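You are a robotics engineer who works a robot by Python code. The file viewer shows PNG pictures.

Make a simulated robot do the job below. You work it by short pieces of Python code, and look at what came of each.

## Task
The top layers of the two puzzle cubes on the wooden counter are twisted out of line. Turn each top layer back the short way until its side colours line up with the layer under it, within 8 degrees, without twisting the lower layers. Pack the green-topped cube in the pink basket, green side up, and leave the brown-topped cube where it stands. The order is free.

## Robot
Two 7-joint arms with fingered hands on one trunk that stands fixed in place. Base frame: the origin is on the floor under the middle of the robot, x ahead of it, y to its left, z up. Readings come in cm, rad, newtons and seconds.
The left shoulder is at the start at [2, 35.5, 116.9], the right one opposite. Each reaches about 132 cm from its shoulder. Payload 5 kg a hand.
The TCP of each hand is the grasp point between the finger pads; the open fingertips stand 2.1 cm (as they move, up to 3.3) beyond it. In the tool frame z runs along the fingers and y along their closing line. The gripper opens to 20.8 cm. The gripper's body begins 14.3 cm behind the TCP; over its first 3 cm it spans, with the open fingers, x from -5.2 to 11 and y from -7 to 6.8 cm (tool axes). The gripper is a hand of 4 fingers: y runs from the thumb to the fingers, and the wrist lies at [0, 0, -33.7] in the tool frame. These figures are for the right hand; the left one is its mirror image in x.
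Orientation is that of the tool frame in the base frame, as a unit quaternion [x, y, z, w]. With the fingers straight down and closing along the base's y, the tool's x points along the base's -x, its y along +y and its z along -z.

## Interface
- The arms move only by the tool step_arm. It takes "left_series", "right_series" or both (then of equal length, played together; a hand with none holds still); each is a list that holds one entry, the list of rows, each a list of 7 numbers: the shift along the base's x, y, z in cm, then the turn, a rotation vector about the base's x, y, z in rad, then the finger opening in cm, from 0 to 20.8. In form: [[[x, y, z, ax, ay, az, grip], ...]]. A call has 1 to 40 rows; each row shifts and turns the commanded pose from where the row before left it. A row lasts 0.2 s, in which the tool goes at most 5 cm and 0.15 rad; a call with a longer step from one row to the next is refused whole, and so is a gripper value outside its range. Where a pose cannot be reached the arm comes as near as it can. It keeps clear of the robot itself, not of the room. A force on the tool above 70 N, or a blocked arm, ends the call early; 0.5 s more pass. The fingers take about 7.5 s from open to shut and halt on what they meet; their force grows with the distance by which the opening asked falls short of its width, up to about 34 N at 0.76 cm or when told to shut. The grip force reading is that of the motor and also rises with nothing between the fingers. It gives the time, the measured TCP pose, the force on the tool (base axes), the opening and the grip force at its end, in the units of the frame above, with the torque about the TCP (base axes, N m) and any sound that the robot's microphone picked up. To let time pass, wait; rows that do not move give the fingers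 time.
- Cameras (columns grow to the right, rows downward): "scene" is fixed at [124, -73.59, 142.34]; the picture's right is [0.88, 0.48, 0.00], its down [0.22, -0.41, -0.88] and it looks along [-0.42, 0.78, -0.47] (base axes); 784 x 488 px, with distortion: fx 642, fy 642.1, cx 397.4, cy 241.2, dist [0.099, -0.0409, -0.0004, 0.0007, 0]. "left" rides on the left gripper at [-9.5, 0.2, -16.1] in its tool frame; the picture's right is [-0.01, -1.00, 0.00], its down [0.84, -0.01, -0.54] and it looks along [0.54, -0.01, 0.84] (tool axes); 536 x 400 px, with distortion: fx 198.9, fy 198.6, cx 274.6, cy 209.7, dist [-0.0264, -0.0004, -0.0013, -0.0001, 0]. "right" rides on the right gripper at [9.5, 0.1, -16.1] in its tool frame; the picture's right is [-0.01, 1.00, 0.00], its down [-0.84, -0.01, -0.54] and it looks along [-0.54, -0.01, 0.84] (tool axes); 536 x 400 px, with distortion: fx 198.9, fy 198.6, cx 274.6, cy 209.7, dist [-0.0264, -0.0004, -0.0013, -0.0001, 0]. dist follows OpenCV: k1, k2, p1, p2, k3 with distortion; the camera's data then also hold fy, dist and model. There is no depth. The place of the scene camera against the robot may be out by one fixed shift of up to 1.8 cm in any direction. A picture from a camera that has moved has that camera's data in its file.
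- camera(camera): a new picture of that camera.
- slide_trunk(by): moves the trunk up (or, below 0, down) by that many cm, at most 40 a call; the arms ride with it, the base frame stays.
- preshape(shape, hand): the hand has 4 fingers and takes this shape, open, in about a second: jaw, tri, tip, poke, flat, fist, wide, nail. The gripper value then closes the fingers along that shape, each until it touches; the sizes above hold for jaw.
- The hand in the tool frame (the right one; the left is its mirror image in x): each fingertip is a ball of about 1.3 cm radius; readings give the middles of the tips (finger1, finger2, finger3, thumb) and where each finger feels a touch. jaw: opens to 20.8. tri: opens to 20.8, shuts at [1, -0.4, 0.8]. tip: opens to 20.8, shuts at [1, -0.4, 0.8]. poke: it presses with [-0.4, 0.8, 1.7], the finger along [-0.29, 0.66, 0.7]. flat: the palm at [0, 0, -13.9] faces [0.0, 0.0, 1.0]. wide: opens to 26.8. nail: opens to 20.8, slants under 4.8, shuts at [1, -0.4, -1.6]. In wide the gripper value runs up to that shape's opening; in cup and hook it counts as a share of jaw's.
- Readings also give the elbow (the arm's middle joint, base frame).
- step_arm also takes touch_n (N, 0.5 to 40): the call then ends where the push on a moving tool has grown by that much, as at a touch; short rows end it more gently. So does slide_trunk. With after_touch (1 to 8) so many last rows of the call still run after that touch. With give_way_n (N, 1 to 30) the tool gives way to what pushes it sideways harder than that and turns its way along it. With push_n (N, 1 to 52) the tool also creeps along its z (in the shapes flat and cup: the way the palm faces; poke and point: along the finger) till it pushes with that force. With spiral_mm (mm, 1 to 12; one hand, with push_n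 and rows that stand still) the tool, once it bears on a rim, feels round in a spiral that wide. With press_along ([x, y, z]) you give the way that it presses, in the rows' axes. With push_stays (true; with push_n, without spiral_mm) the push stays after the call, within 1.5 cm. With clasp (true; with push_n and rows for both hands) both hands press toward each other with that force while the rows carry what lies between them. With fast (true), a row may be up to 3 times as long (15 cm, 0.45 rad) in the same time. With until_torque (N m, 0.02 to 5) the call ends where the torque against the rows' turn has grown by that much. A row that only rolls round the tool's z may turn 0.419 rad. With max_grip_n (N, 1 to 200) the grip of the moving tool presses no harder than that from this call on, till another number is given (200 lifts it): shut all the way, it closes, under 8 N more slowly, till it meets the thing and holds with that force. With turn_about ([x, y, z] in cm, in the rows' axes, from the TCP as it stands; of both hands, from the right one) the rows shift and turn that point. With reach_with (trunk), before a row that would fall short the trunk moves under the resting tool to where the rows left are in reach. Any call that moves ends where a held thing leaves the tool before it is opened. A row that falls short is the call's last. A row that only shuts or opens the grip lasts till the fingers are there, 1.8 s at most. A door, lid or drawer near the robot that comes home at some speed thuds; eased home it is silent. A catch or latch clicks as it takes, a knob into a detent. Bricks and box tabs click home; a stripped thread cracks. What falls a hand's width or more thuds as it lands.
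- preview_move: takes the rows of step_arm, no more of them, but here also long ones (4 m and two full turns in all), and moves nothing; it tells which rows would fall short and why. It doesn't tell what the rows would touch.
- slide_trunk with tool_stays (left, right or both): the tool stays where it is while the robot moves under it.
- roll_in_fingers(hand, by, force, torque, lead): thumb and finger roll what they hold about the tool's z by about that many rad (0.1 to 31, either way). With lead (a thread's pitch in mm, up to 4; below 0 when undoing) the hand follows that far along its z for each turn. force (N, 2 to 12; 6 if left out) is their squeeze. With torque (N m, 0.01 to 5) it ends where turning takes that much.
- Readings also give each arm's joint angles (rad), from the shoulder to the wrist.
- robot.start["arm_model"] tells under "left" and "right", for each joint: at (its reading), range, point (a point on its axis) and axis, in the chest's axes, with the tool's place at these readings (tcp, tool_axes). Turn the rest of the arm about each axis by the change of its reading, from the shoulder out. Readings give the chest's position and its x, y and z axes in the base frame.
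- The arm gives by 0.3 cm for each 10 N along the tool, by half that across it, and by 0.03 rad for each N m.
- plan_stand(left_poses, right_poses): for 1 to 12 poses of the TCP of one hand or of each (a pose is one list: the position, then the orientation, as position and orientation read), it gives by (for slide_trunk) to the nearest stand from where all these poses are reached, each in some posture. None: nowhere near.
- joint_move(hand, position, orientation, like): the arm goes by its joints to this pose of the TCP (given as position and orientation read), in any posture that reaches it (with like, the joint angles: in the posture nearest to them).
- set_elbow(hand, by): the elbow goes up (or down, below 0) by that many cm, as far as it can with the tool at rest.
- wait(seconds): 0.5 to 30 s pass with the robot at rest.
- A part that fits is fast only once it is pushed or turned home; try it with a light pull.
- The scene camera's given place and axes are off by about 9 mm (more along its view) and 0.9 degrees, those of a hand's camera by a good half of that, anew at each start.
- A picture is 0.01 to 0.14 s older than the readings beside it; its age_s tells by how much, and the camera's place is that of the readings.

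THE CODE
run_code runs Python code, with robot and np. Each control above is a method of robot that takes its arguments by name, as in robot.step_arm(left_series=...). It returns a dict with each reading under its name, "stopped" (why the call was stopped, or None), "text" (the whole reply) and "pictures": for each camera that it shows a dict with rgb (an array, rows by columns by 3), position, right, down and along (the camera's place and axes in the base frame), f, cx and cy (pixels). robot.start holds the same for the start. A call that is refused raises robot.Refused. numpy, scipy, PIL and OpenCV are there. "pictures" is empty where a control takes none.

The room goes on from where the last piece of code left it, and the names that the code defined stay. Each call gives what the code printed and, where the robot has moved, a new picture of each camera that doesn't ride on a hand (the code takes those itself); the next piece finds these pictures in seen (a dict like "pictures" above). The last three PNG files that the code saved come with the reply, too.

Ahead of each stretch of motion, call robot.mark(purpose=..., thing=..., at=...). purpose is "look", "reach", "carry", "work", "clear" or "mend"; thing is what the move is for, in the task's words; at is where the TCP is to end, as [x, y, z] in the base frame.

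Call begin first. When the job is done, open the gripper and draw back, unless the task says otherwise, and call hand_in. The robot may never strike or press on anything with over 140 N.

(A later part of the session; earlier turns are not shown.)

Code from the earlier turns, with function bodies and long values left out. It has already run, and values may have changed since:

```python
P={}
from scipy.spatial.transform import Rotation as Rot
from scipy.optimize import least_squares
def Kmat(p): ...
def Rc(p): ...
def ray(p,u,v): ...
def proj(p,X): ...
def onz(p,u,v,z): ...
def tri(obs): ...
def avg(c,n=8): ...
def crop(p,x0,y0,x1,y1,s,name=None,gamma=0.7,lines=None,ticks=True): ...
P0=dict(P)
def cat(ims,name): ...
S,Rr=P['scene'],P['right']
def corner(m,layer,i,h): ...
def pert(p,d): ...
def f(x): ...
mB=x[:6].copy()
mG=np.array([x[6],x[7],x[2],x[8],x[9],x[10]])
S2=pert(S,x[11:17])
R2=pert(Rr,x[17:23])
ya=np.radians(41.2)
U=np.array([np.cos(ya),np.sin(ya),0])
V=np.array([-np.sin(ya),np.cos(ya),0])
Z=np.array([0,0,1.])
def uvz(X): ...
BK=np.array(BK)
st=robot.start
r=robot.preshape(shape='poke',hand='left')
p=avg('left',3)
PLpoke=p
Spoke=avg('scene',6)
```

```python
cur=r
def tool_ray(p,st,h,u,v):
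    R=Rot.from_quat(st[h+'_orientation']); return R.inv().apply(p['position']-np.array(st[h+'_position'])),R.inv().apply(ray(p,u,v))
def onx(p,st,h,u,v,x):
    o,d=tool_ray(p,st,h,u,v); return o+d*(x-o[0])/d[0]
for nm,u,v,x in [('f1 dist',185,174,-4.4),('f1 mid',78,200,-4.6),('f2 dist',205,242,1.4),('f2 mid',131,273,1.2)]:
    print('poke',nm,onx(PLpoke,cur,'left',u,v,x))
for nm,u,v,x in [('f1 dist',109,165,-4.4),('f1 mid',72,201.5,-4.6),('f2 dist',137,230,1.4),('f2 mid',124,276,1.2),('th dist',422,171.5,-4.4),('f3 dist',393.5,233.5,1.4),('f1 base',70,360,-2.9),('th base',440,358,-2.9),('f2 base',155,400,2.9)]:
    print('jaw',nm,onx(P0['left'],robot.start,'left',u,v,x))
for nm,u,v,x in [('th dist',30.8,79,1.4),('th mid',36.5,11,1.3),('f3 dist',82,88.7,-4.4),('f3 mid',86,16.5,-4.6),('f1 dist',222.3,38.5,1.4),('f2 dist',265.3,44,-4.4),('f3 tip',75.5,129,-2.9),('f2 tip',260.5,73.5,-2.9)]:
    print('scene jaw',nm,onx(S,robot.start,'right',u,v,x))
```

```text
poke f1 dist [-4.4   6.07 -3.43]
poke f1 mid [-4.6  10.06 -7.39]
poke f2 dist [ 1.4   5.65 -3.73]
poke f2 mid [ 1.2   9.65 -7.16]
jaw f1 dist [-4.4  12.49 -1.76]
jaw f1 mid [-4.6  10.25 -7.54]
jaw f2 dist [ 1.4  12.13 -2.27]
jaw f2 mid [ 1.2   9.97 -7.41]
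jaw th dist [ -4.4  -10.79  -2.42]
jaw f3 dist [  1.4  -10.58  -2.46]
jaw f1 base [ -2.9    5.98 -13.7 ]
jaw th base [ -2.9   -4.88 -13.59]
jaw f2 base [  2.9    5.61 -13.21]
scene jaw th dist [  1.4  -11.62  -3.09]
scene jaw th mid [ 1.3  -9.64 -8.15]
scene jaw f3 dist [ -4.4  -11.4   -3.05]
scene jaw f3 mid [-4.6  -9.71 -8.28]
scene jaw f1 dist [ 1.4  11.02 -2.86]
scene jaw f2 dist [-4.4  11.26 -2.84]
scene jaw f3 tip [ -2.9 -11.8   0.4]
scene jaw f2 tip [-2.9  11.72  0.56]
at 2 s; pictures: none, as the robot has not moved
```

```python
AM=robot.start['arm_model']
def fk(h,q,chest=np.array([0,.11,116.94])):
    m=AM[h];R=np.eye(3);t=np.zeros(3);pts=[]
    for a,p,q0,qi in zip(m['axis'],m['point'],m['at'],q):
        p=np.array(p);pts.append(R@p+t);Ri=Rot.from_rotvec(np.array(a)/np.linalg.norm(a)*(qi-q0)).as_matrix()
        t=t+R@(p-Ri@p);R=R@Ri
    return R@np.array(m['tcp'])+t+chest,R@np.array(m['tool_axes']).T,np.array(pts)+chest
def ik(h,p,R,q0,chest=np.array([0,.11,116.94])):
    lo,hi=np.array(AM[h]['range']).T
    def f(q):
        pp,RR,_=fk(h,q,chest);return np.r_[pp-p,30*Rot.from_matrix(RR@R.T).as_rotvec(),.05*(q-q0)]
    r=least_squares(f,np.clip(q0,lo+.03,hi-.03),bounds=(lo+.02,hi-.02));return r.x,np.linalg.norm(r.fun[:6])
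def chain(pts,rs,n=5):
    o=[]
    for a,b,ra,rb in zip(pts,pts[1:],rs,rs[1:]):
        for s in np.linspace(0,1,n,endpoint=False):o.append(np.r_[np.array(a)*(1-s)+np.array(b)*s,ra*(1-s)+rb*s])
    o.append(np.r_[pts[-1],rs[-1]]);return o
def body(sx):
    o=[np.array([x,y,z,2.6]) for x in(-3,0,3) for y in(-4.4,-1.5,1.5,4.4) for z in(-16.7,-19.5)]
    o+=[np.array([0,0,z,4.8]) for z in(-24,-27,-30,-33.7)]
    o+=[np.array([sx*x,y,-17.3,2.]) for x in(7,10) for y in(-1,1)]
    return o
RS=[1.9,1.7,1.5,1.3]
def jaw(w):
    yt=w/2+1.3;b=np.array([5.4,-13.6]);k=np.array([yt,-2.7]);d=np.linalg.norm(k-b);e=(k-b)/d
    al=(7.2**2-5.4**2+d*d)/2/d;hh=np.sqrt(max(7.2**2-al*al,0));mid=b+al*e+hh*np.array([e[1],-e[0]]);o=[]
    for x in(2.9,-2.9):
        for s in(1,-1):o+=chain([(x,s*b[0],b[1]),(x,s*mid[0],mid[1]),(x,s*yt,-2.7),(x,s*yt,.8)],RS)
    return np.array(o+body(1))
TIPL=np.array([-.28,.17,.6])
def poke():
    o=[]
    for x,s in((-2.9,1),(2.9,1),(2.9,-1)):o+=chain([(x,s*5.4,-13.6),(x,s*9.1,-7.5),(x,s*5.1,-3.9),(x,s*1.7,-5)],RS)
    o+=body(-1)
    o+=chain([(-2.9,-5.4,-13.6),(-2.4,-4.8,-6.4),(-1.3,-2.14,-1.85),TIPL],RS)
    return np.array(o)
PK=poke();PIN=np.array([2.9,0,.8])
def place(sp,p,R): return np.c_[sp[:,:3]@R.T+p,sp[:,3]]
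def Rright(yaw,t):
    d=np.array([np.cos(yaw),np.sin(yaw),0]);y=np.array([-d[1],d[0],0]);z=d*np.sin(t)-Z*np.cos(t);return np.c_[np.cross(y,z),y,z]
def Rleft(yaw,dip,roll): return Rright(yaw,np.pi/2-dip)@Rot.from_rotvec([0,0,roll]).as_matrix()
def dbox(sp,lo,hi):
    q=np.c_[sp[:,:3]@U,sp[:,:3]@V,sp[:,2]];d=np.maximum(np.array(lo)-q,q-np.array(hi))
    return np.linalg.norm(np.maximum(d,0),axis=1)+np.minimum(d.max(1),0)-sp[:,3]
def dss(a,b): return np.linalg.norm(a[:,None,:3]-b[None,:,:3],axis=2)-a[:,None,3]-b[None,:,3]
ZC=90.5
def env(sp): return dict(counter=dbox(sp,[52.7,-105,0],[120,60,ZC]),scale=dbox(sp,[62,-22.3,0],[85,-5,ZC+2.2]),basket=dbox(sp,[63,-95,0],[84,-67.5,ZC+8.4]))
def dcube(sp,m):
    c=uvz(m[:3]);lo=dbox(sp,[c[0]-2.85,c[1]-2.85,0],[c[0]+2.85,c[1]+2.85,ZC+3.8])
    d=np.c_[np.linalg.norm(sp[:,:2]-m[:2],axis=1)-4.03,abs(sp[:,2]-ZC-4.75)-.95]
    return lo,np.linalg.norm(np.maximum(d,0),axis=1)+np.minimum(d.max(1),0)-sp[:,3]
D=np.radians
def rpose(m,yaw,t,h=4.95):
    R=Rright(yaw,t);return np.array([m[0],m[1],ZC+h])-R@PIN,R
def score(m,t,off,a,verbose=False):
    R=Rleft(*a);tip=np.array([m[0],m[1],ZC+2.0])+off[0]*U+off[1]*V;p=tip-R@TIPL;L=place(PK,p,R)
    w=np.clip(np.linalg.norm(PK[:,:3]-TIPL,axis=1)/5,.15,2.)
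    d=env(L);lo,top=dcube(L,m);lo[-3:]=9;d['low']=lo;d['top']=top
    d['other']=np.minimum(*dcube(L,mG if m is mB else mB))
    d['right']=np.min([dss(L,RH).min(1) for RH in RHS],0)
    if verbose: return {k:round(v.min(),1) for k,v in d.items()},p,R
    return min((v/w).min() for v in d.values())
qL0=np.array(cur['left_joint angles']);qR0=np.array(cur['right_joint angles'])
for nm,m,t in(('B',mB,D(0)),('B',mB,D(15)),('G',mG,D(25))):
    RHS=[place(jaw(w),*rpose(m,y,t)) for y,w in((m[5],5.7),(m[4],7.5),((m[4]+m[5])/2,5.7))]
    for off in((-4.15,-2.1),(-2.1,4.15)):
        res=sorted([(score(m,t,off,(ya+D(y),D(dp),D(ro))),y,dp,ro) for y in range(-135,16,15) for dp in range(0,61,10) for ro in range(-180,180,30)],reverse=True)
        print(nm,t,off)
        for s,y,dp,ro in res[:6]:
            d,p,R=score(m,t,off,(ya+D(y),D(dp),D(ro)),True);q,e=ik('left',p,R,qL0)
            print('  ',round(s,2),y,dp,ro,{k:float(v) for k,v in d.items()},q,round(e,1))
```

```text
B 0.0 (-4.15, -2.1)
   0.97 15 40 -180 {'counter': 0.7, 'scale': 7.4, 'basket': 24.6, 'low': 1.7, 'top': 0.6, 'other': 13.5, 'right': 1.6} [ 1.92  0.09 -1.96  1.85 -1.73  1.92 -2.08] 0.0
   0.73 0 40 150 {'counter': 0.5, 'scale': 6.0, 'basket': 26.0, 'low': 1.8, 'top': 0.6, 'other': 15.1, 'right': 1.3} [ 1.98  0.15 -2.    2.03 -1.86  1.8  -1.66] 0.0
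   0.63 15 40 0 {'counter': 0.7, 'scale': 7.6, 'basket': 24.3, 'low': 0.4, 'top': 0.2, 'other': 13.3, 'right': 1.4} [ 1.85  0.1  -1.9   1.84 -1.78  1.99  1.05] 0.0
   0.58 -15 40 150 {'counter': 0.5, 'scale': 4.4, 'basket': 28.1, 'low': 1.5, 'top': 0.6, 'other': 17.4, 'right': 0.8} [ 2.06  0.23 -2.06  2.19 -2.    1.64 -1.77] 0.0
   0.48 0 40 0 {'counter': 0.7, 'scale': 6.5, 'basket': 27.0, 'low': 0.7, 'top': 0.4, 'other': 16.2, 'right': 0.7} [ 1.79  0.2  -1.83  2.02 -1.99  1.99  0.89] 0.0
   0.46 15 50 -180 {'counter': 0.7, 'scale': 6.9, 'basket': 24.5, 'low': 1.6, 'top': 0.5, 'other': 13.4, 'right': 0.7} [ 1.88  0.2  -1.85  1.86 -1.71  1.87 -2.15] 0.0
B 0.0 (-2.1, 4.15)
   0.34 -15 30 -180 {'counter': 0.5, 'scale': 0.9, 'basket': 33.9, 'low': 1.7, 'top': 0.5, 'other': 22.7, 'right': 0.4} [ 2.2   0.12 -2.29  2.35 -2.08  1.62 -2.03] 0.0
   0.24 -30 30 -180 {'counter': 0.5, 'scale': 0.2, 'basket': 36.5, 'low': 1.9, 'top': 0.6, 'other': 25.3, 'right': 0.4} [ 2.35  0.1  -2.47  2.49 -2.34  1.38 -2.  ] 0.0
   -0.08 0 30 -180 {'counter': 0.5, 'scale': 1.6, 'basket': 31.8, 'low': 1.4, 'top': -0.1, 'other': 20.4, 'right': 0.4} [ 2.07  0.1  -2.16  2.18 -1.89  1.82 -2.01] 0.0
   -0.13 15 30 -180 {'counter': 0.5, 'scale': 2.0, 'basket': 30.0, 'low': 1.1, 'top': -0.2, 'other': 18.5, 'right': 0.2} [ 1.96  0.08 -2.08  1.99 -1.76  1.98 -1.95] 0.0
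   -0.29 0 20 -180 {'counter': -0.4, 'scale': 1.6, 'basket': 32.0, 'low': 1.4, 'top': 0.0, 'other': 20.6, 'right': 0.4} [ 2.08 -0.05 -2.27  2.16 -1.9   1.87 -1.88] 0.0
   -0.29 -15 20 -180 {'counter': -0.4, 'scale': 1.0, 'basket': 34.5, 'low': 1.7, 'top': 0.6, 'other': 23.2, 'right': 0.4} [ 2.21 -0.08 -2.4   2.35 -2.09  1.68 -1.84] 0.0
B 0.2617993877991494 (-4.15, -2.1)
   0.46 15 40 -180 {'counter': 0.7, 'scale': 7.4, 'basket': 24.6, 'low': 1.7, 'top': 0.6, 'other': 13.5, 'right': 0.7} [ 1.92  0.09 -1.96  1.85 -1.73  1.92 -2.08] 0.0
   0.34 15 30 -180 {'counter': 0.5, 'scale': 7.9, 'basket': 24.5, 'low': 1.8, 'top': 0.6, 'other': 13.4, 'right': 1.6} [ 1.94 -0.02 -2.06  1.83 -1.74  1.97 -2.01] 0.0
   0.3 0 30 -180 {'counter': 0.5, 'scale': 6.7, 'basket': 26.3, 'low': 1.5, 'top': 0.6, 'other': 15.4, 'right': 0.5} [ 2.05  0.01 -2.13  2.03 -1.86  1.81 -2.06] 0.0
   0.04 0 40 150 {'counter': 0.5, 'scale': 6.0, 'basket': 26.0, 'low': 1.8, 'top': 0.6, 'other': 15.1, 'right': 0.1} [ 1.98  0.15 -2.    2.03 -1.86  1.8  -1.66] 0.0
   0.04 -15 40 150 {'counter': 0.5, 'scale': 4.4, 'basket': 28.1, 'low': 1.5, 'top': 0.6, 'other': 17.4, 'right': 0.1} [ 2.06  0.23 -2.06  2.19 -2.    1.64 -1.77] 0.0
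   -0.06 15 30 150 {'counter': -0.0, 'scale': 8.0, 'basket': 24.4, 'low': 1.9, 'top': 0.6, 'other': 13.2, 'right': 0.3} [ 1.93 -0.02 -2.05  1.83 -1.75  1.99 -1.49] 0.0
B 0.2617993877991494 (-2.1, 4.15)
   -0.07 -30 30 -180 {'counter': 0.5, 'scale': 0.2, 'basket': 36.5, 'low': 1.9, 'top': 0.6, 'other': 25.3, 'right': -0.1} [ 2.35  0.1  -2.47  2.49 -2.34  1.38 -2.  ] 0.0
   -0.24 -15 30 -180 {'counter': 0.5, 'scale': 0.9, 'basket': 33.9, 'low': 1.7, 'top': 0.5, 'other': 22.7, 'right': -0.3} [ 2.2   0.12 -2.29  2.35 -2.08  1.62 -2.03] 0.0
   -0.29 0 20 -180 {'counter': -0.4, 'scale': 1.6, 'basket': 32.0, 'low': 1.4, 'top': 0.0, 'other': 20.6, 'right': 0.4} [ 2.08 -0.05 -2.27  2.16 -1.9   1.87 -1.88] 0.0
   -0.29 -15 20 -180 {'counter': -0.4, 'scale': 1.0, 'basket': 34.5, 'low': 1.7, 'top': 0.6, 'other': 23.2, 'right': 0.4} [ 2.21 -0.08 -2.4   2.35 -2.09  1.68 -1.84] 0.0
   -0.29 -30 20 -180 {'counter': -0.4, 'scale': 0.2, 'basket': 37.3, 'low': 1.9, 'top': 0.6, 'other': 26.1, 'right': 0.4} [ 2.29 -0.08 -2.55  2.49 -2.41  1.57 -1.79] 0.1
   -0.32 0 30 -180 {'counter': 0.5, 'scale': 1.6, 'basket': 31.8, 'low': 1.4, 'top': -0.1, 'other': 20.4, 'right': -0.4} [ 2.07  0.1  -2.16  2.18 -1.89  1.82 -2.01] 0.0
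G 0.4363323129985824 (-4.15, -2.1)
   0.34 15 30 -180 {'counter': 0.5, 'scale': 32.6, 'basket': 3.4, 'low': 1.8, 'top': 0.6, 'other': 21.6, 'right': 0.9} [ 1.56 -0.38 -1.73  0.85 -2.38  1.99 -2.68] 2.1
   -0.06 0 30 150 {'counter': -0.0, 'scale': 30.2, 'basket': 4.5, 'low': 1.8, 'top': 0.6, 'other': 19.7, 'right': -0.0} [ 1.85 -0.38 -2.14  1.1  -1.9   1.68 -2.03] 0.0
   -0.1 0 30 -180 {'counter': 0.5, 'scale': 30.3, 'basket': 4.7, 'low': 1.5, 'top': 0.6, 'other': 19.1, 'right': -0.2} [ 1.85 -0.38 -2.14  1.1  -1.91  1.68 -2.56] 0.0
   -0.13 -15 30 150 {'counter': -0.0, 'scale': 27.7, 'basket': 5.3, 'low': 1.5, 'top': 0.6, 'other': 16.9, 'right': -0.3} [ 1.96 -0.27 -2.18  1.4  -1.98  1.49 -2.  ] 0.0
   -0.21 -30 30 150 {'counter': -0.0, 'scale': 26.0, 'basket': 5.6, 'low': 1.1, 'top': 0.6, 'other': 14.8, 'right': -0.4} [ 2.04 -0.17 -2.22  1.62 -2.13  1.29 -2.  ] 0.0
   -0.29 15 20 -180 {'counter': -0.4, 'scale': 33.0, 'basket': 4.1, 'low': 1.8, 'top': 0.6, 'other': 22.2, 'right': 1.8} [ 1.58 -0.38 -1.87  0.92 -2.38  1.99 -2.63] 3.9
G 0.4363323129985824 (-2.1, 4.15)
   -0.19 -60 30 -180 {'counter': 0.5, 'scale': 15.1, 'basket': 10.8, 'low': 1.9, 'top': 0.6, 'other': 5.0, 'right': -0.3} [ 1.07  0.39 -1.17  1.99 -2.84  1.38  2.6 ] 0.0
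   -0.2 -45 30 -180 {'counter': 0.5, 'scale': 18.7, 'basket': 10.8, 'low': 2.0, 'top': 0.6, 'other': 8.6, 'right': -0.3} [ 1.29  0.3  -1.42  1.92 -2.84  1.6   2.98] 0.1
   -0.29 0 20 -180 {'counter': -0.4, 'scale': 24.0, 'basket': 6.8, 'low': 1.4, 'top': 0.0, 'other': 13.0, 'right': -0.0} [ 1.93 -0.37 -2.28  1.32 -1.9   1.71 -2.36] 0.0
   -0.29 -15 20 -180 {'counter': -0.4, 'scale': 22.1, 'basket': 8.6, 'low': 1.7, 'top': 0.6, 'other': 10.6, 'right': 0.2} [ 2.05 -0.3  -2.33  1.6  -2.02  1.52 -2.29] 0.0
   -0.29 -30 20 -180 {'counter': -0.4, 'scale': 21.0, 'basket': 10.1, 'low': 1.9, 'top': 0.6, 'other': 9.1, 'right': 0.4} [ 2.17 -0.27 -2.43  1.81 -2.21  1.3  -2.19] 0.0
   -0.29 -45 20 -180 {'counter': -0.4, 'scale': 17.6, 'basket': 10.8, 'low': 2.0, 'top': 0.6, 'other': 8.4, 'right': 0.4} [ 1.35  0.33 -1.48  1.94 -2.84  1.55  2.98] 4.7
at 2 s; pictures: none, as the robot has not moved
```

```python
import time;t0=time.time()
for nm,m,hd,t,offs in(('G',mG,0,30,[(4.15,2.1)]),('G',mG,0,42,[(4.15,2.1)]),('G',mG,90,30,[(-2.1,4.15),(-4.15,-2.1)]),('G',mG,90,42,[(-2.1,4.15)]),('B',mB,0,30,[(4.15,2.1)]),('B',mB,0,42,[(4.15,2.1)]),('B',mB,90,30,[(-2.1,4.15)]),('B',mB,90,42,[(-2.1,4.15)])):
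    RHS=[place(jaw(w),*rpose(m,y+D(hd),D(t))) for y,w in((m[5],5.7),(m[4],6.5))]
    ks=[ik('right',*rpose(m,y+D(hd),D(t)),qR0) for y in(m[5],m[4])]
    print(nm,hd,t,{k:float(round(min(env(RH)[k].min() for RH in RHS),1)) for k in('basket','scale')},[(q,float(round(e,1))) for q,e in ks])
    for off in offs:
        y0=np.degrees(np.arctan2(-off[1],-off[0]));y0=int(round(y0/15)*15)
        res=sorted([(score(m,t,off,(ya+D(y),D(dp),D(ro))),y,dp,ro) for y in range(y0-60,y0+61,15) for dp in range(25,56,10) for ro in range(-180,180,20)],reverse=True)
        print(' ',off)
        for s,y,dp,ro in res[:3]+[x for x in res if abs(x[3])<90][:3]:
            d,p,R=score(m,t,off,(ya+D(y),D(dp),D(ro)),True);q,e=ik('left',p,R,qL0)
            print('  ',round(s,2),y,dp,ro,{k[:3]:float(v) for k,v in d.items()},q,round(e,1))
print(time.time()-t0)
```

```text
1.74 -2.98] 0.5
   -0.18 -165 35 0 {'cou': 0.5, 'sca': 22.5, 'bas': 0.9, 'low': 0.5, 'top': 0.3, 'oth': 13.3, 'rig': -0.2} [ 1.26  0.09 -0.6   0.7  -1.57  1.83 -2.98] 6.6
   -0.32 -135 25 0 {'cou': -0.5, 'sca': 14.9, 'bas': 6.3, 'low': 0.0, 'top': 0.1, 'oth': 9.6, 'rig': 1.2} [ 1.13  0.33 -0.83  1.02 -1.2   1.33 -2.77] 0.0
G 90 30 {'basket': 2.4, 'scale': 30.1} [(array([ 1.7 , -0.2 , -1.82,  0.15, -0.96,  1.99, -0.87]), 3.8), (array([ 1.64, -0.03, -1.39,  0.4 , -1.19,  1.83, -0.19]), 0.0)]
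  (-2.1, 4.15)
   -0.32 -45 25 0 {'cou': -0.5, 'sca': 18.2, 'bas': 10.8, 'low': 0.0, 'top': 0.1, 'oth': 7.6, 'rig': 0.6} [ 1.66  0.27 -1.87  1.94 -2.74  1.48  0.27] 0.0
   -0.32 -60 25 0 {'cou': -0.5, 'sca': 14.1, 'bas': 10.8, 'low': 0.4, 'top': 0.3, 'oth': 4.3, 'rig': 0.2} [ 1.55  0.45 -1.77  2.01 -2.84  1.2   0.03] 0.0
   -0.32 -75 25 0 {'cou': -0.5, 'sca': 11.4, 'bas': 10.8, 'low': 0.7, 'top': 0.4, 'oth': 0.5, 'rig': -0.4} [ 1.35  0.6  -1.53  2.01 -2.77  0.9  -0.38] 0.0
   -0.32 -45 25 0 {'cou': -0.5, 'sca': 18.2, 'bas': 10.8, 'low': 0.0, 'top': 0.1, 'oth': 7.6, 'rig': 0.6} [ 1.66  0.27 -1.87  1.94 -2.74  1.48  0.27] 0.0
   -0.32 -60 25 0 {'cou': -0.5, 'sca': 14.1, 'bas': 10.8, 'low': 0.4, 'top': 0.3, 'oth': 4.3, 'rig': 0.2} [ 1.55  0.45 -1.77  2.01 -2.84  1.2   0.03] 0.0
   -0.32 -75 25 0 {'cou': -0.5, 'sca': 11.4, 'bas': 10.8, 'low': 0.7, 'top': 0.4, 'oth': 0.5, 'rig': -0.4} [ 1.35  0.6  -1.53  2.01 -2.77  0.9  -0.38] 0.0
  (-4.15, -2.1)
   0.02 30 25 -180 {'cou': 0.0, 'sca': 35.5, 'bas': 2.3, 'low': 2.0, 'top': 0.6, 'oth': 24.6, 'rig': 0.4} [ 1.63 -0.38 -1.87  0.83 -2.15  1.99 -2.5 ] 8.0
   -0.02 45 25 -180 {'cou': 0.0, 'sca': 37.4, 'bas': 0.1, 'low': 2.0, 'top': 0.6, 'oth': 26.2, 'rig': -0.0} [ 1.68 -0.38 -1.93  0.77 -1.92  1.99 -2.35] 12.5
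   -0.32 15 25 0 {'cou': -0.5, 'sca': 33.1, 'bas': 4.4, 'low': 0.7, 'top': 0.4, 'oth': 22.3, 'rig': -0.2} [ 1.55 -0.38 -1.78  0.88 -2.4   1.99  0.49] 3.2
   -0.32 15 25 0 {'cou': -0.5, 'sca': 33.1, 'bas': 4.4, 'low': 0.7, 'top': 0.4, 'oth': 22.3, 'rig': -0.2} [ 1.55 -0.38 -1.78  0.88 -2.4   1.99  0.49] 3.2
   -0.6 30 25 0 {'cou': -0.5, 'sca': 35.9, 'bas': 3.5, 'low': 0.4, 'top': 0.3, 'oth': 24.9, 'rig': -0.2} [ 1.62 -0.38 -1.85  0.83 -2.18  1.99  0.63] 8.2
   -0.66 0 25 0 {'cou': -0.5, 'sca': 30.7, 'bas': 5.1, 'low': 1.0, 'top': 0.5, 'oth': 19.6, 'rig': -0.9} [ 1.75 -0.38 -2.06  1.07 -2.11  1.79  0.57] 0.0
G 90 42 {'basket': 1.4, 'scale': 30.9} [(array([ 1.74, -0.18, -2.55,  0.21, -0.12,  1.99, -0.89]), 7.7), (array([ 1.61, -0.09, -1.28,  0.15, -1.16,  1.92, -0.32]), 1.4)]
  (-2.1, 4.15)
   0.3 -60 35 0 {'cou': 0.5, 'sca': 16.0, 'bas': 10.8, 'low': 0.2, 'top': 0.1, 'oth': 5.8, 'rig': 0.4} [ 1.56  0.44 -1.67  1.96 -2.56  1.21 -0.15] 0.0
   -0.15 -45 25 -180 {'cou': 0.0, 'sca': 18.1, 'bas': 10.8, 'low': 2.0, 'top': 0.6, 'oth': 8.5, 'rig': -0.2} [ 1.32  0.32 -1.45  1.93 -2.84  1.57  2.98] 2.4
   -0.18 -75 35 0 {'cou': 0.5, 'sca': 14.3, 'bas': 10.8, 'low': 0.5, 'top': 0.3, 'oth': 3.6, 'rig': -0.2} [ 1.47  0.56 -1.55  1.95 -2.46  0.96 -0.51] 0.0
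   0.3 -60 35 0 {'cou': 0.5, 'sca': 16.0, 'bas': 10.8, 'low': 0.2, 'top': 0.1, 'oth': 5.8, 'rig': 0.4} [ 1.56  0.44 -1.67  1.96 -2.56  1.21 -0.15] 0.0
   -0.18 -75 35 0 {'cou': 0.5, 'sca': 14.3, 'bas': 10.8, 'low': 0.5, 'top': 0.3, 'oth': 3.6, 'rig': -0.2} [ 1.47  0.56 -1.55  1.95 -2.46  0.96 -0.51] 0.0
   -0.32 -45 25 0 {'cou': -0.5, 'sca': 18.2, 'bas': 10.8, 'low': 0.0, 'top': 0.1, 'oth': 7.6, 'rig': 1.2} [ 1.66  0.27 -1.87  1.94 -2.74  1.48  0.27] 0.0
B 0 30 {'basket': 27.5, 'scale': 2.9} [(array([ 1.65,  0.17, -1.47,  1.57, -1.54,  1.16,  1.66]), 0.0), (array([ 1.75,  0.11, -1.57,  1.67, -1.8 ,  1.23,  2.48]), 0.0)]
  (4.15, 2.1)
   -0.52 -150 35 120 {'cou': -0.3, 'sca': -0.9, 'bas': 36.1, 'low': 1.8, 'top': 0.6, 'oth': 26.6, 'rig': -1.0} [ 1.45  0.88 -1.48  1.45 -0.7   1.37  1.18] 0.0
   -0.54 -195 25 160 {'cou': -1.1, 'sca': 0.2, 'bas': 26.5, 'low': 1.3, 'top': 0.6, 'oth': 16.6, 'rig': -0.7} [ 1.79  0.25 -2.53  0.8   0.    1.99 -0.49] 2.3
   -0.61 -195 55 120 {'cou': 0.7, 'sca': 3.8, 'bas': 28.2, 'low': 1.8, 'top': 0.6, 'oth': 19.5, 'rig': -1.2} [ 1.57  0.53 -1.49  1.19 -1.03  1.89  0.71] 0.0
   -0.79 -210 35 -20 {'cou': -0.7, 'sca': 1.4, 'bas': 25.0, 'low': 0.9, 'top': 0.2, 'oth': 15.4, 'rig': -1.0} [ 1.44  0.52 -1.35  1.2  -0.93  1.99 -2.98] 11.2
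   -0.83 -165 55 20 {'cou': 0.7, 'sca': -0.7, 'bas': 29.9, 'low': 0.5, 'top': 0.3, 'oth': 20.6, 'rig': -1.7} [ 1.06  0.55 -0.63  1.56 -1.46  1.99 -2.98] 5.0
   -0.85 -210 45 -20 {'cou': 0.4, 'sca': 1.7, 'bas': 26.2, 'low': 0.7, 'top': -0.2, 'oth': 15.7, 'rig': -1.2} [ 1.44  0.52 -1.29  1.28 -1.07  1.99 -2.98] 9.5
B 0 42 {'basket': 26.6, 'scale': 2.9} [(array([ 1.57,  0.29, -1.45,  1.72, -1.64,  0.96,  1.69]), 0.0), (array([ 1.67,  0.19, -1.55,  1.86, -2.09,  1.18,  2.64]), 0.0)]
  (4.15, 2.1)
   -0.22 -165 35 120 {'cou': -0.3, 'sca': 1.4, 'bas': 33.4, 'low': 1.9, 'top': 0.6, 'oth': 24.6, 'rig': -0.4} [ 1.44  0.72 -1.45  1.24 -0.71  1.64  1.01] 0.0
   -0.36 -210 25 0 {'cou': -0.5, 'sca': 0.2, 'bas': 22.8, 'low': 1.5, 'top': 0.2, 'oth': 15.4, 'rig': -0.6} [ 1.24  0.54 -1.07  1.27 -0.87  1.99 -2.98] 18.2
   -0.43 -150 35 120 {'cou': -0.3, 'sca': -0.9, 'bas': 36.1, 'low': 1.8, 'top': 0.6, 'oth': 26.6, 'rig': -0.5} [ 1.45  0.88 -1.48  1.45 -0.7   1.37  1.18] 0.0
   -0.36 -210 25 0 {'cou': -0.5, 'sca': 0.2, 'bas': 22.8, 'low': 1.5, 'top': 0.2, 'oth': 15.4, 'rig': -0.6} [ 1.24  0.54 -1.07  1.27 -0.87  1.99 -2.98] 18.2
   -0.5 -150 45 0 {'cou': 0.7, 'sca': -0.8, 'bas': 32.1, 'low': -0.1, 'top': -0.0, 'oth': 23.3, 'rig': -0.5} [ 1.1   0.75 -0.84  1.53 -1.19  1.65 -2.71] 0.0
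   -0.51 -165 35 -20 {'cou': -0.7, 'sca': -0.1, 'bas': 30.7, 'low': 0.2, 'top': -0.0, 'oth': 22.4, 'rig': -0.5} [ 1.1   0.6  -0.79  1.25 -1.1   1.89 -2.63] 0.0
B 90 30 {'basket': 21.9, 'scale': 4.5} [(array([ 1.62, -0.26, -1.35,  0.64, -1.2 ,  1.91, -0.29]), 0.0), (array([ 1.55, -0.02, -1.31,  1.1 , -1.23,  1.58,  0.44]), 0.0)]
  (-2.1, 4.15)
   -0.43 -45 35 0 {'cou': 0.5, 'sca': -0.7, 'bas': 39.7, 'low': -0.2, 'top': -0.1, 'oth': 28.0, 'rig': -0.3} [ 1.9   0.69 -2.03  2.49 -2.53  1.48  0.35] 2.2
   -0.52 0 55 80 {'cou': 0.7, 'sca': 2.3, 'bas': 32.9, 'low': -0.2, 'top': 0.3, 'oth': 23.4, 'rig': -1.0} [ 1.82  0.45 -1.75  2.14 -1.84  1.84 -0.62] 0.0
   -0.6 -45 25 0 {'cou': -0.5, 'sca': -1.2, 'bas': 40.0, 'low': 0.0, 'top': 0.1, 'oth': 28.3, 'rig': 0.6} [ 1.87  0.57 -2.17  2.49 -2.8   1.63  0.52] 3.9
   -0.43 -45 35 0 {'cou': 0.5, 'sca': -0.7, 'bas': 39.7, 'low': -0.2, 'top': -0.1, 'oth': 28.0, 'rig': -0.3} [ 1.9   0.69 -2.03  2.49 -2.53  1.48  0.35] 2.2
   -0.52 0 55 80 {'cou': 0.7, 'sca': 2.3, 'bas': 32.9, 'low': -0.2, 'top': 0.3, 'oth': 23.4, 'rig': -1.0} [ 1.82  0.45 -1.75  2.14 -1.84  1.84 -0.62] 0.0
   -0.6 -45 25 0 {'cou': -0.5, 'sca': -1.2, 'bas': 40.0, 'low': 0.0, 'top': 0.1, 'oth': 28.3, 'rig': 0.6} [ 1.87  0.57 -2.17  2.49 -2.8   1.63  0.52] 3.9
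B 90 42 {'basket': 18.8, 'scale': 4.7} [(array([ 1.68, -0.38, -1.78,  0.29, -0.68,  1.99, -0.5 ]), 0.9), (array([ 1.46,  0.01, -1.21,  1.05, -1.15,  1.58,  0.36]), 0.0)]
  (-2.1, 4.15)
   -0.34 -30 25 -180 {'cou': 0.0, 'sca': 0.2, 'bas': 36.9, 'low': 1.9, 'top': 0.6, 'oth': 25.7, 'rig': -0.5} [ 2.34 -0.01 -2.52  2.49 -2.38  1.46 -1.87] 0.1
   -0.41 -15 55 80 {'cou': 0.7, 'sca': 2.3, 'bas': 35.9, 'low': 0.2, 'top': 0.5, 'oth': 26.3, 'rig': -0.7} [ 1.83  0.55 -1.75  2.25 -1.94  1.73 -0.84] 0.0
   -0.43 -45 35 0 {'cou': 0.5, 'sca': -0.7, 'bas': 39.7, 'low': -0.2, 'top': -0.1, 'oth': 28.0, 'rig': 0.8} [ 1.9   0.69 -2.03  2.49 -2.53  1.48  0.35] 2.2
   -0.41 -15 55 80 {'cou': 0.7, 'sca': 2.3, 'bas': 35.9, 'low': 0.2, 'top': 0.5, 'oth': 26.3, 'rig': -0.7} [ 1.83  0.55 -1.75  2.25 -1.94  1.73 -0.84] 0.0
   -0.43 -45 35 0 {'cou': 0.5, 'sca': -0.7, 'bas': 39.7, 'low': -0.2, 'top': -0.1, 'oth': 28.0, 'rig': 0.8} [ 1.9   0.69 -2.03  2.49 -2.53  1.48  0.35] 2.2
   -0.47 0 45 80 {'cou': -0.5, 'sca': 2.3, 'bas': 33.4, 'low': -0.2, 'top': 0.5, 'oth': 23.6, 'rig': -0.6} [ 1.87  0.36 -1.86  2.17 -1.92  1.89 -0.5 ] 0.0
11.891292810440063
at 2 s; pictures: none, as the robot has not moved
```

```python
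from scipy.spatial.transform import Slerp
m=mB;t=0
RHS=[place(jaw(w),*rpose(m,y,t)) for y,w in((m[5],5.7),(m[4],7.5),((m[4]+m[5])/2,5.7))]
off=(-4.15,-2.1)
res=sorted([(score(m,t,off,(ya+D(y),D(dp),D(ro))),y,dp,ro) for y in range(-10,26,5) for dp in range(30,45,3) for ro in range(150,221,10)],reverse=True)
for s,y,dp,ro in res[:10]:
    d,p,R=score(m,t,off,(ya+D(y),D(dp),D(ro)),True);q,e=ik('left',p,R,qL0)
    print('  ',round(s,2),y,dp,ro,{k[:3]:float(v) for k,v in d.items()},q,round(e,1))
def pose(h,st=None):
    st=st or cur;return np.array(st[h+'_position'],float),Rot.from_quat(st[h+'_orientation']).as_matrix()
def ease(s): s=np.clip(s,0,1);return s*s*(3-2*s)
def bez(pts,s):
    pts=[np.array(p,float) for p in pts]
    while len(pts)>1: pts=[a*(1-s)+b*s for a,b in zip(pts,pts[1:])]
    return pts[0]
def path(a,b,n,via=(),span=(0,1),rspan=None):
    sl=Slerp([0,1],Rot.from_matrix([a[1],b[1]]));rspan=rspan or span
    return [(bez([a[0],*via,b[0]],ease((i/n-span[0])/(span[1]-span[0]))),sl(ease((i/n-rspan[0])/(rspan[1]-rspan[0]))).as_matrix()) for i in range(n+1)]
def rows(pa,g):
    g=np.broadcast_to(g,(len(pa)-1,))
    return [[[*map(float,b[0]-a[0]),*map(float,Rot.from_matrix(b[1]@a[1].T).as_rotvec()),float(gi)] for a,b,gi in zip(pa,pa[1:],g)]]
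RL=Rleft(ya+D(10),D(37),D(175))
def lpose(m,du,dv,h): return np.array([m[0],m[1],ZC+h])+du*U+dv*V-RL@TIPL,RL
n=26
pl=path(pose('left'),lpose(mB,-10,-2.1,4.5),n,span=(0,.85))
gR=rpose(mB,mB[5],0,11.5)
pr=path(pose('right'),gR,n,via=[gR[0]+[3,-6,12]])
qa,qb=qL0,qR0
for a,b in list(zip(pl,pr))[::2]:
    qa,ea=ik('left',*a,qa);qb,eb=ik('right',*b,qb)
    A=np.r_[place(PK,*a),chain(list(fk('left',qa)[2][[3,5]]),[7,6],8)];B=np.r_[place(jaw(14),*b),chain(list(fk('right',qb)[2][[3,5]]),[7,6],8)]
    print(round(dss(A,B).min(),1),qa,round(ea,1),qb,round(eb,1))
print(robot.preview_move(left_series=rows(pl,0),right_series=rows(pr,8))['text'])
```

```text
1.14 10 36 170 {'cou': 0.7, 'sca': 7.0, 'bas': 24.9, 'low': 1.8, 'top': 0.6, 'oth': 13.9, 'rig': 1.9} [ 1.96  0.06 -2.01  1.91 -1.77  1.9  -1.91] 0.0
   1.14 5 36 170 {'cou': 0.7, 'sca': 6.6, 'bas': 25.7, 'low': 1.7, 'top': 0.6, 'oth': 14.7, 'rig': 1.7} [ 1.99  0.08 -2.04  1.97 -1.81  1.85 -1.93] 0.0
   1.08 10 39 170 {'cou': 0.7, 'sca': 6.9, 'bas': 24.9, 'low': 1.7, 'top': 0.6, 'oth': 13.8, 'rig': 1.6} [ 1.95  0.1  -1.98  1.91 -1.77  1.88 -1.93] 0.0
   1.05 15 36 170 {'cou': 0.7, 'sca': 7.5, 'bas': 24.2, 'low': 1.8, 'top': 0.6, 'oth': 13.1, 'rig': 1.6} [ 1.93  0.05 -2.    1.85 -1.74  1.95 -1.88] 0.0
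   0.98 5 39 170 {'cou': 0.7, 'sca': 6.5, 'bas': 25.7, 'low': 1.7, 'top': 0.6, 'oth': 14.7, 'rig': 1.5} [ 1.98  0.11 -2.    1.97 -1.81  1.83 -1.96] 0.0
   0.97 0 39 160 {'cou': 0.7, 'sca': 5.9, 'bas': 26.1, 'low': 1.7, 'top': 0.6, 'oth': 15.1, 'rig': 1.7} [ 1.99  0.14 -2.02  2.03 -1.85  1.79 -1.82] 0.0
   0.96 5 39 160 {'cou': 0.7, 'sca': 6.4, 'bas': 25.4, 'low': 1.8, 'top': 0.6, 'oth': 14.3, 'rig': 1.4} [ 1.97  0.12 -2.    1.98 -1.81  1.84 -1.79] 0.0
   0.96 15 42 180 {'cou': 0.7, 'sca': 7.3, 'bas': 24.6, 'low': 1.7, 'top': 0.6, 'oth': 13.5, 'rig': 1.5} [ 1.91  0.11 -1.94  1.86 -1.72  1.91 -2.09] 0.0
   0.94 0 42 160 {'cou': 0.7, 'sca': 5.8, 'bas': 26.0, 'low': 1.7, 'top': 0.6, 'oth': 15.0, 'rig': 1.4} [ 1.98  0.17 -1.98  2.03 -1.84  1.78 -1.86] 0.0
   0.93 20 33 170 {'cou': 0.7, 'sca': 8.1, 'bas': 23.6, 'low': 1.9, 'top': 0.6, 'oth': 12.3, 'rig': 1.5} [ 1.92 -0.01 -2.03  1.77 -1.69  1.99 -1.83] 0.0
32.9 [ 1.9   0.54 -1.16  2.03 -1.03  1.93  0.09] 0.0 [ 2.09  0.54 -1.54  1.3  -1.2   1.97  2.42] 0.0
30.4 [ 1.89  0.52 -1.17  2.02 -1.04  1.95  0.05] 0.0 [ 2.08  0.52 -1.53  1.3  -1.2   1.96  2.42] 0.0
23.8 [ 1.88  0.48 -1.21  1.98 -1.05  1.99 -0.09] 0.0 [ 2.07  0.47 -1.53  1.31 -1.19  1.94  2.4 ] 0.0
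14.7 [ 1.93  0.43 -1.34  1.94 -1.06  1.99 -0.31] 0.0 [ 2.05  0.4  -1.52  1.3  -1.19  1.91  2.38] 0.0
6.5 [ 1.99  0.35 -1.49  1.89 -1.09  1.99 -0.59] 0.0 [ 2.02  0.3  -1.51  1.28 -1.2   1.88  2.32] 0.0
4.1 [ 2.03  0.26 -1.62  1.85 -1.15  1.99 -0.88] 0.0 [ 2.    0.2  -1.5   1.24 -1.22  1.84  2.24] 0.0
-0.1 [ 2.04  0.17 -1.73  1.83 -1.23  1.99 -1.15] 0.0 [ 1.97  0.09 -1.5   1.18 -1.24  1.81  2.13] 0.0
0.2 [ 2.03  0.1  -1.8   1.84 -1.34  1.99 -1.4 ] 0.0 [ 1.94 -0.01 -1.5   1.11 -1.26  1.79  2.  ] 0.0
4.3 [ 2.02  0.05 -1.86  1.86 -1.46  1.98 -1.61] 0.0 [ 1.92 -0.09 -1.51  1.06 -1.28  1.76  1.87] 0.0
5.2 [ 2.01  0.02 -1.91  1.89 -1.57  1.96 -1.78] 0.0 [ 1.89 -0.15 -1.51  1.01 -1.31  1.74  1.74] 0.0
5.3 [ 2.    0.   -1.94  1.92 -1.64  1.93 -1.89] 0.0 [ 1.87 -0.19 -1.52  0.99 -1.32  1.73  1.63] 0.0
4.6 [ 2.   -0.   -1.96  1.93 -1.66  1.92 -1.93] 0.0 [ 1.85 -0.21 -1.52  0.98 -1.34  1.71  1.55] 0.0
3.8 [ 2.   -0.   -1.96  1.93 -1.66  1.92 -1.93] 0.0 [ 1.84 -0.22 -1.53  0.98 -1.35  1.7   1.49] 0.0
3.5 [ 2.   -0.   -1.96  1.93 -1.66  1.92 -1.93] 0.0 [ 1.83 -0.22 -1.53  0.98 -1.35  1.7   1.48] 0.0
every row is in reach
left fingertips at the last pose, as now bent (base frame): [[59.4, 5.4, 96.3], [61.0, 8.4, 100.9], [58.2, 10.4, 100.7], [61.6, 11.1, 94.9]]
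right fingertips at the last pose, as now bent (base frame): [[56.3, 22.3, 101.8], [57.7, 27.9, 101.8], [80.2, 22.2, 101.8], [78.9, 16.6, 101.9]]
at 2 s; pictures: scene
```

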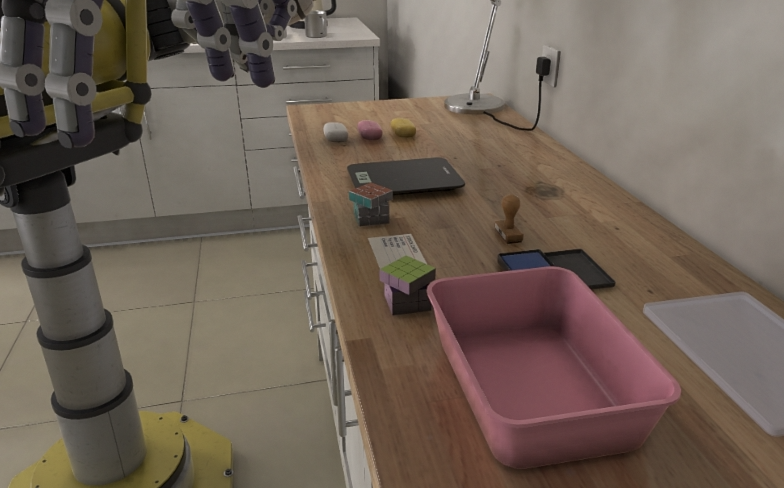

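```python
RL=Rleft(ya+D(7),D(36),D(170))
n=38
gL=lpose(mB,-10,-2.1,4.0)
pl=path(pose('left'),gL,n,span=(0,.66))
pr=path(pose('right'),gR,n,via=[gR[0]+[6,-6,16]],span=(.3,1))
def check(pl,pr,HL,HR,step=2):
    qa,qb=np.array(cur['left_joint angles']),np.array(cur['right_joint angles']);ch=np.array(cur['chest position'])
    for a,b in list(zip(pl,pr))[::step]:
        qa,ea=ik('left',*a,qa,ch);qb,eb=ik('right',*b,qb,ch)
        hl,hr=place(HL,*a),place(HR,*b)
        al=np.array(chain(list(fk('left',qa,ch)[2][[1,3,5]]),[7,7,6],8));ar=np.array(chain(list(fk('right',qb,ch)[2][[1,3,5]]),[7,7,6],8))
        e=lambda H:min(min(v.min() for v in env(H).values()),*[v.min() for v in dcube(H,mB)])
        print('hands %.1f arms %.1f envL %.1f envR %.1f'%(dss(hl,hr).min(),min(dss(np.r_[hl,al],ar).min(),dss(al,hr).min()),e(np.r_[hl,al]),e(np.r_[hr,ar])),qa,round(ea,1),qb,round(eb,1))
check(pl,pr,PK,jaw(12))
check([lpose(mB,-4.15,-2.1,2)]*2,[rpose(mB,mB[5],0),rpose(mB,mB[4],0)],PK,jaw(6),1)
print(np.abs(np.linalg.norm(np.array(rows(pl,0)[0])[:,3:6],axis=1)).max(),np.linalg.norm(np.array(rows(pr,0)[0])[:,:3],axis=1).max())
print(robot.preview_move(left_series=rows(pl,0),right_series=rows(pr,8))['text'])
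```

```text
hands 33.2 arms 38.8 envL 26.6 envR 31.5 [ 1.9   0.54 -1.16  2.03 -1.03  1.93  0.09] 0.0 [ 2.09  0.54 -1.54  1.3  -1.2   1.97  2.42] 0.0
hands 32.4 arms 37.8 envL 26.1 envR 31.5 [ 1.89  0.52 -1.17  2.02 -1.04  1.95  0.06] 0.0 [ 2.09  0.54 -1.54  1.3  -1.2   1.97  2.42] 0.0
hands 30.0 arms 35.1 envL 24.9 envR 31.5 [ 1.87  0.48 -1.18  2.   -1.05  1.99 -0.04] 0.0 [ 2.09  0.54 -1.54  1.3  -1.2   1.97  2.42] 0.0
hands 26.9 arms 31.0 envL 23.1 envR 31.5 [ 1.91  0.45 -1.29  1.96 -1.06  1.99 -0.22] 0.0 [ 2.09  0.54 -1.54  1.3  -1.2   1.97  2.42] 0.0
hands 23.8 arms 26.3 envL 20.6 envR 31.5 [ 1.96  0.39 -1.42  1.92 -1.09  1.99 -0.44] 0.0 [ 2.09  0.54 -1.54  1.3  -1.2   1.97  2.42] 0.0
hands 21.9 arms 21.6 envL 17.7 envR 31.5 [ 2.01  0.32 -1.54  1.88 -1.13  1.99 -0.68] 0.0 [ 2.09  0.54 -1.54  1.3  -1.2   1.97  2.42] 0.0
hands 19.1 arms 17.9 envL 14.7 envR 31.5 [ 2.03  0.24 -1.65  1.86 -1.19  1.99 -0.92] 0.0 [ 2.09  0.54 -1.54  1.3  -1.2   1.97  2.42] 0.0
hands 16.5 arms 15.3 envL 11.7 envR 30.5 [ 2.04  0.16 -1.73  1.86 -1.28  1.99 -1.15] 0.0 [ 2.08  0.51 -1.53  1.3  -1.2   1.96  2.41] 0.0
hands 15.8 arms 14.6 envL 9.1 envR 29.0 [ 2.03  0.1  -1.8   1.87 -1.39  1.99 -1.35] 0.0 [ 2.07  0.45 -1.52  1.28 -1.19  1.94  2.39] 0.0
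hands 13.7 arms 15.0 envL 7.0 envR 28.1 [ 2.01  0.06 -1.85  1.89 -1.49  1.98 -1.54] 0.0 [ 2.05  0.36 -1.51  1.25 -1.2   1.91  2.34] 0.0
hands 11.3 arms 14.4 envL 5.1 envR 25.2 [ 2.    0.02 -1.9   1.92 -1.59  1.96 -1.68] 0.0 [ 2.03  0.26 -1.51  1.21 -1.21  1.89  2.27] 0.0
hands 10.7 arms 12.6 envL 3.6 envR 22.7 [ 2.    0.01 -1.94  1.94 -1.66  1.93 -1.79] 0.0 [ 2.01  0.15 -1.5   1.15 -1.22  1.86  2.17] 0.0
hands 11.0 arms 10.6 envL 2.8 envR 19.4 [ 2.   -0.   -1.97  1.96 -1.7   1.92 -1.85] 0.0 [ 1.98  0.05 -1.5   1.08 -1.24  1.84  2.06] 0.0
hands 11.7 arms 9.6 envL 2.7 envR 16.5 [ 2.   -0.   -1.97  1.96 -1.7   1.91 -1.86] 0.0 [ 1.96 -0.05 -1.5   1.02 -1.26  1.81  1.93] 0.0
hands 10.9 arms 9.5 envL 2.7 envR 13.7 [ 2.   -0.   -1.97  1.96 -1.7   1.91 -1.86] 0.0 [ 1.93 -0.12 -1.5   0.97 -1.28  1.78  1.81] 0.0
hands 10.2 arms 9.1 envL 2.7 envR 11.0 [ 2.   -0.   -1.97  1.96 -1.7   1.91 -1.86] 0.0 [ 1.9  -0.17 -1.51  0.95 -1.3   1.76  1.7 ] 0.0
hands 9.0 arms 7.6 envL 2.7 envR 8.6 [ 2.   -0.   -1.97  1.96 -1.7   1.91 -1.86] 0.0 [ 1.88 -0.2  -1.52  0.95 -1.32  1.74  1.6 ] 0.0
hands 7.9 arms 6.1 envL 2.7 envR 6.8 [ 2.   -0.   -1.97  1.96 -1.7   1.91 -1.86] 0.0 [ 1.85 -0.22 -1.52  0.96 -1.34  1.72  1.53] 0.0
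hands 7.2 arms 5.2 envL 2.7 envR 5.7 [ 2.   -0.   -1.97  1.96 -1.7   1.91 -1.86] 0.0 [ 1.84 -0.22 -1.53  0.98 -1.34  1.7   1.49] 0.0
hands 7.0 arms 4.8 envL 2.7 envR 5.4 [ 2.   -0.   -1.97  1.96 -1.7   1.91 -1.86] 0.0 [ 1.83 -0.22 -1.53  0.98 -1.35  1.7   1.48] 0.0
hands 1.9 arms 2.9 envL -0.0 envR -1.1 [ 1.97  0.07 -2.03  1.95 -1.8   1.87 -1.92] 0.0 [ 1.77 -0.21 -1.58  1.04 -1.38  1.63  1.5 ] 0.0
hands 2.3 arms 3.8 envL -0.0 envR -1.1 [ 1.97  0.07 -2.03  1.95 -1.8   1.87 -1.92] 0.0 [ 1.79 -0.2  -1.61  1.02 -1.35  1.61  2.07] 0.0
0.13425787727457583 3.5956719655483367
every row is in reach
left fingertips at the last pose, as now bent (base frame): [[59.3, 5.4, 95.8], [60.6, 8.6, 100.5], [57.9, 10.6, 100.0], [61.6, 11.1, 94.4]]
right fingertips at the last pose, as now bent (base frame): [[56.3, 22.3, 101.8], [57.7, 27.9, 101.8], [80.2, 22.2, 101.8], [78.9, 16.5, 101.9]]
at 2 s; pictures: scene
```

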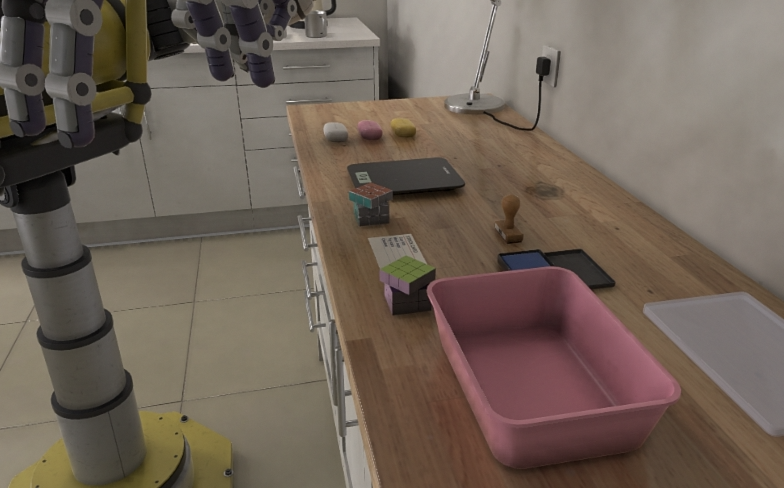

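```python
def show(r):
    global cur
    cur=r
    keep=('stopped','sound','touch')
    print('\n'.join(l for l in r['text'].split('\n') if not l.startswith(('chest axes','trunk travel'))))
robot.mark(purpose='reach',thing='brown-topped cube',at=[float(v) for v in gR[0]])
robot.preshape(shape='jaw',hand='right')
g=np.interp(np.arange(1,n+1),[0,30],[20.8,8.0])
show(robot.step_arm(left_series=rows(pl,0),right_series=rows(pr,g)))
st1=cur;P1={c:avg(c,6) for c in('scene','left','right')}
crop(P1['left'],0,0,536,400,2,'l.png',gamma=.8,ticks=False);crop(P1['right'],0,0,536,400,2,'r.png',gamma=.8,ticks=False)
```

```text
clock: 11.5
left_position: [61.11, 10.96, 95.0]
left_orientation: [0.778, 0.433, 0.429, -0.15]
left_force: [-0.5, 0.0, -0.2]
left_torque: [0.0, -0.01, 0.0]
left_grip_width: 0.0
left_finger_force: 0.1
left_shape: poke
left_fingertips: [[-2.87, 1.8, -5.22], [2.85, 1.77, -5.31], [2.9, -1.83, -5.26], [-0.06, -0.01, 0.78]]
left_joint angles: [2.173, -0.089, -2.107, 1.962, -1.578, 1.707, -1.843]
left_elbow: [44.6, 27.72, 143.7]
right_position: [68.34, 22.29, 102.75]
right_orientation: [-0.613, 0.79, 0.0, -0.001]
right_force: [-0.1, -0.3, 0.2]
right_torque: [0.02, -0.01, -0.02]
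right_grip_width: 7.93
right_finger_force: 0.0
right_shape: jaw
right_fingertips: [[2.89, 5.34, 0.91], [-2.96, 5.29, 0.84], [-2.9, -5.29, 0.85], [2.93, -5.32, 0.86]]
right_joint angles: [1.901, -0.23, -1.639, 0.976, -1.227, 1.632, 1.459]
right_elbow: [48.37, -20.28, 132.35]
left joints allow a turn about the tool's z of: [1.047, -4.887]
right joints allow a turn about the tool's z of: [1.571, -4.363]
chest position: [-0.0, 0.11, 116.89]
at 12 s; pictures: scene, l.png, r.png
```

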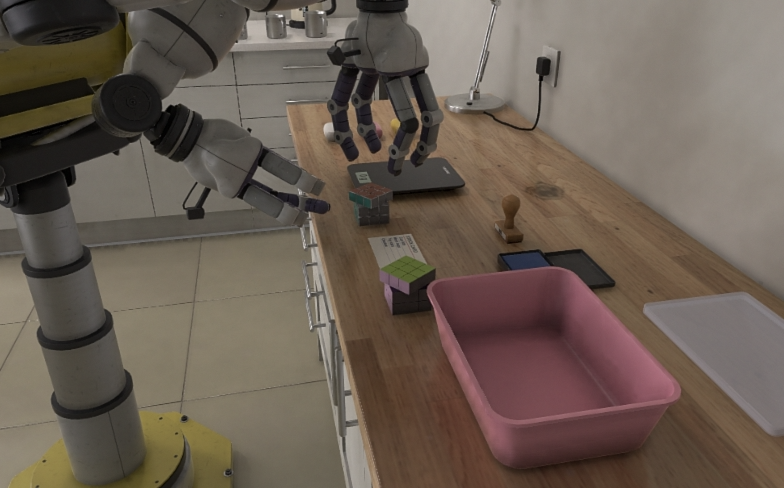

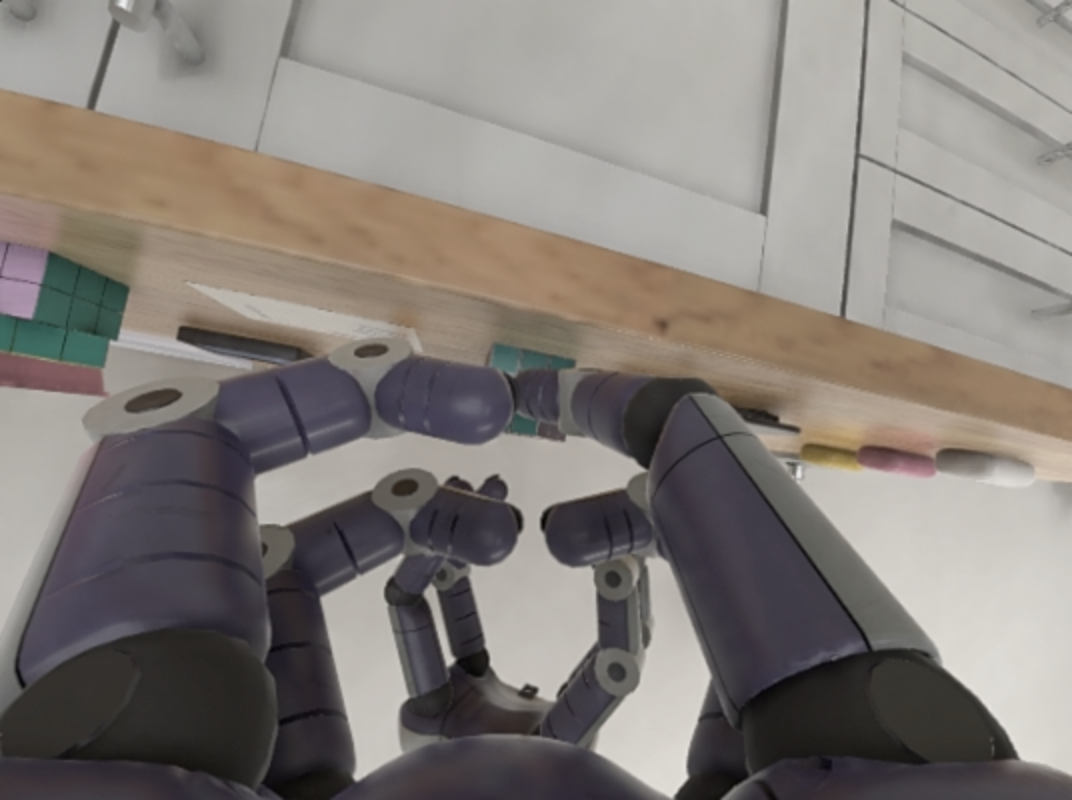

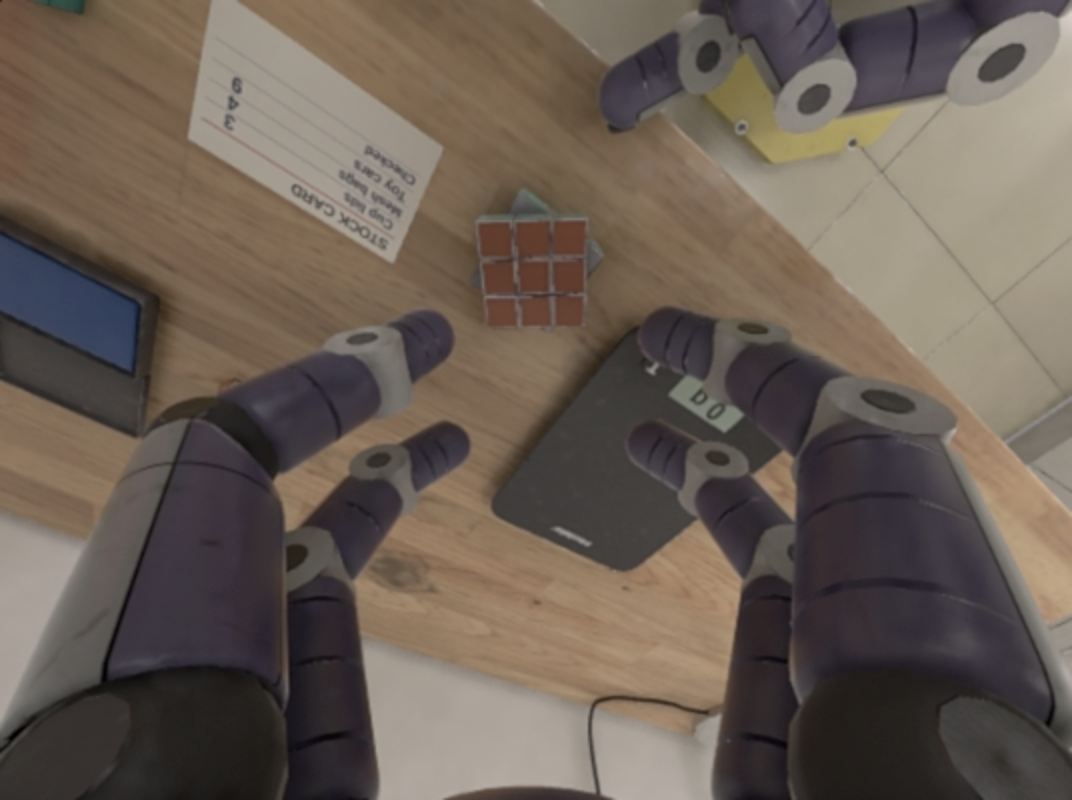

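```python
def tips(st,h):
    p,R=pose(h,st);return np.array(st[h+'_fingertips'])@R.T+p
def ball(p,c,r=1.3):
    d=c-p['position'];d/=np.linalg.norm(d);a=np.cross(d,[.1,.2,1]);a/=np.linalg.norm(a);b=np.cross(d,a)
    return np.array([c+r*(a*np.cos(t)+b*np.sin(t)) for t in np.linspace(0,2*np.pi,40)])
def wire(m):
    L=[]
    for lay,hs in(('b',(0,2)),('t',(2,3))):
        for h in hs:L.append(([corner(m,lay,i%4,h) for i in range(5)],'cyan' if lay=='b' else 'red'))
    return L
def balls(p,st): return [(ball(p,c),'lime') for h in('left','right') for c in tips(st,h) if (c-p['position'])@p['along']>5]
p=P1['right'];cat([crop(p,225,85,315,175,10),],'a.png')
crop(p,190,20,370,250,5,'b.png',lines=balls(p,st1))
p=P1['scene'];crop(p,295,125,445,235,8,'c.png',lines=balls(p,st1))
```

```text
at 12 s; pictures: a.png, b.png, c.png
```

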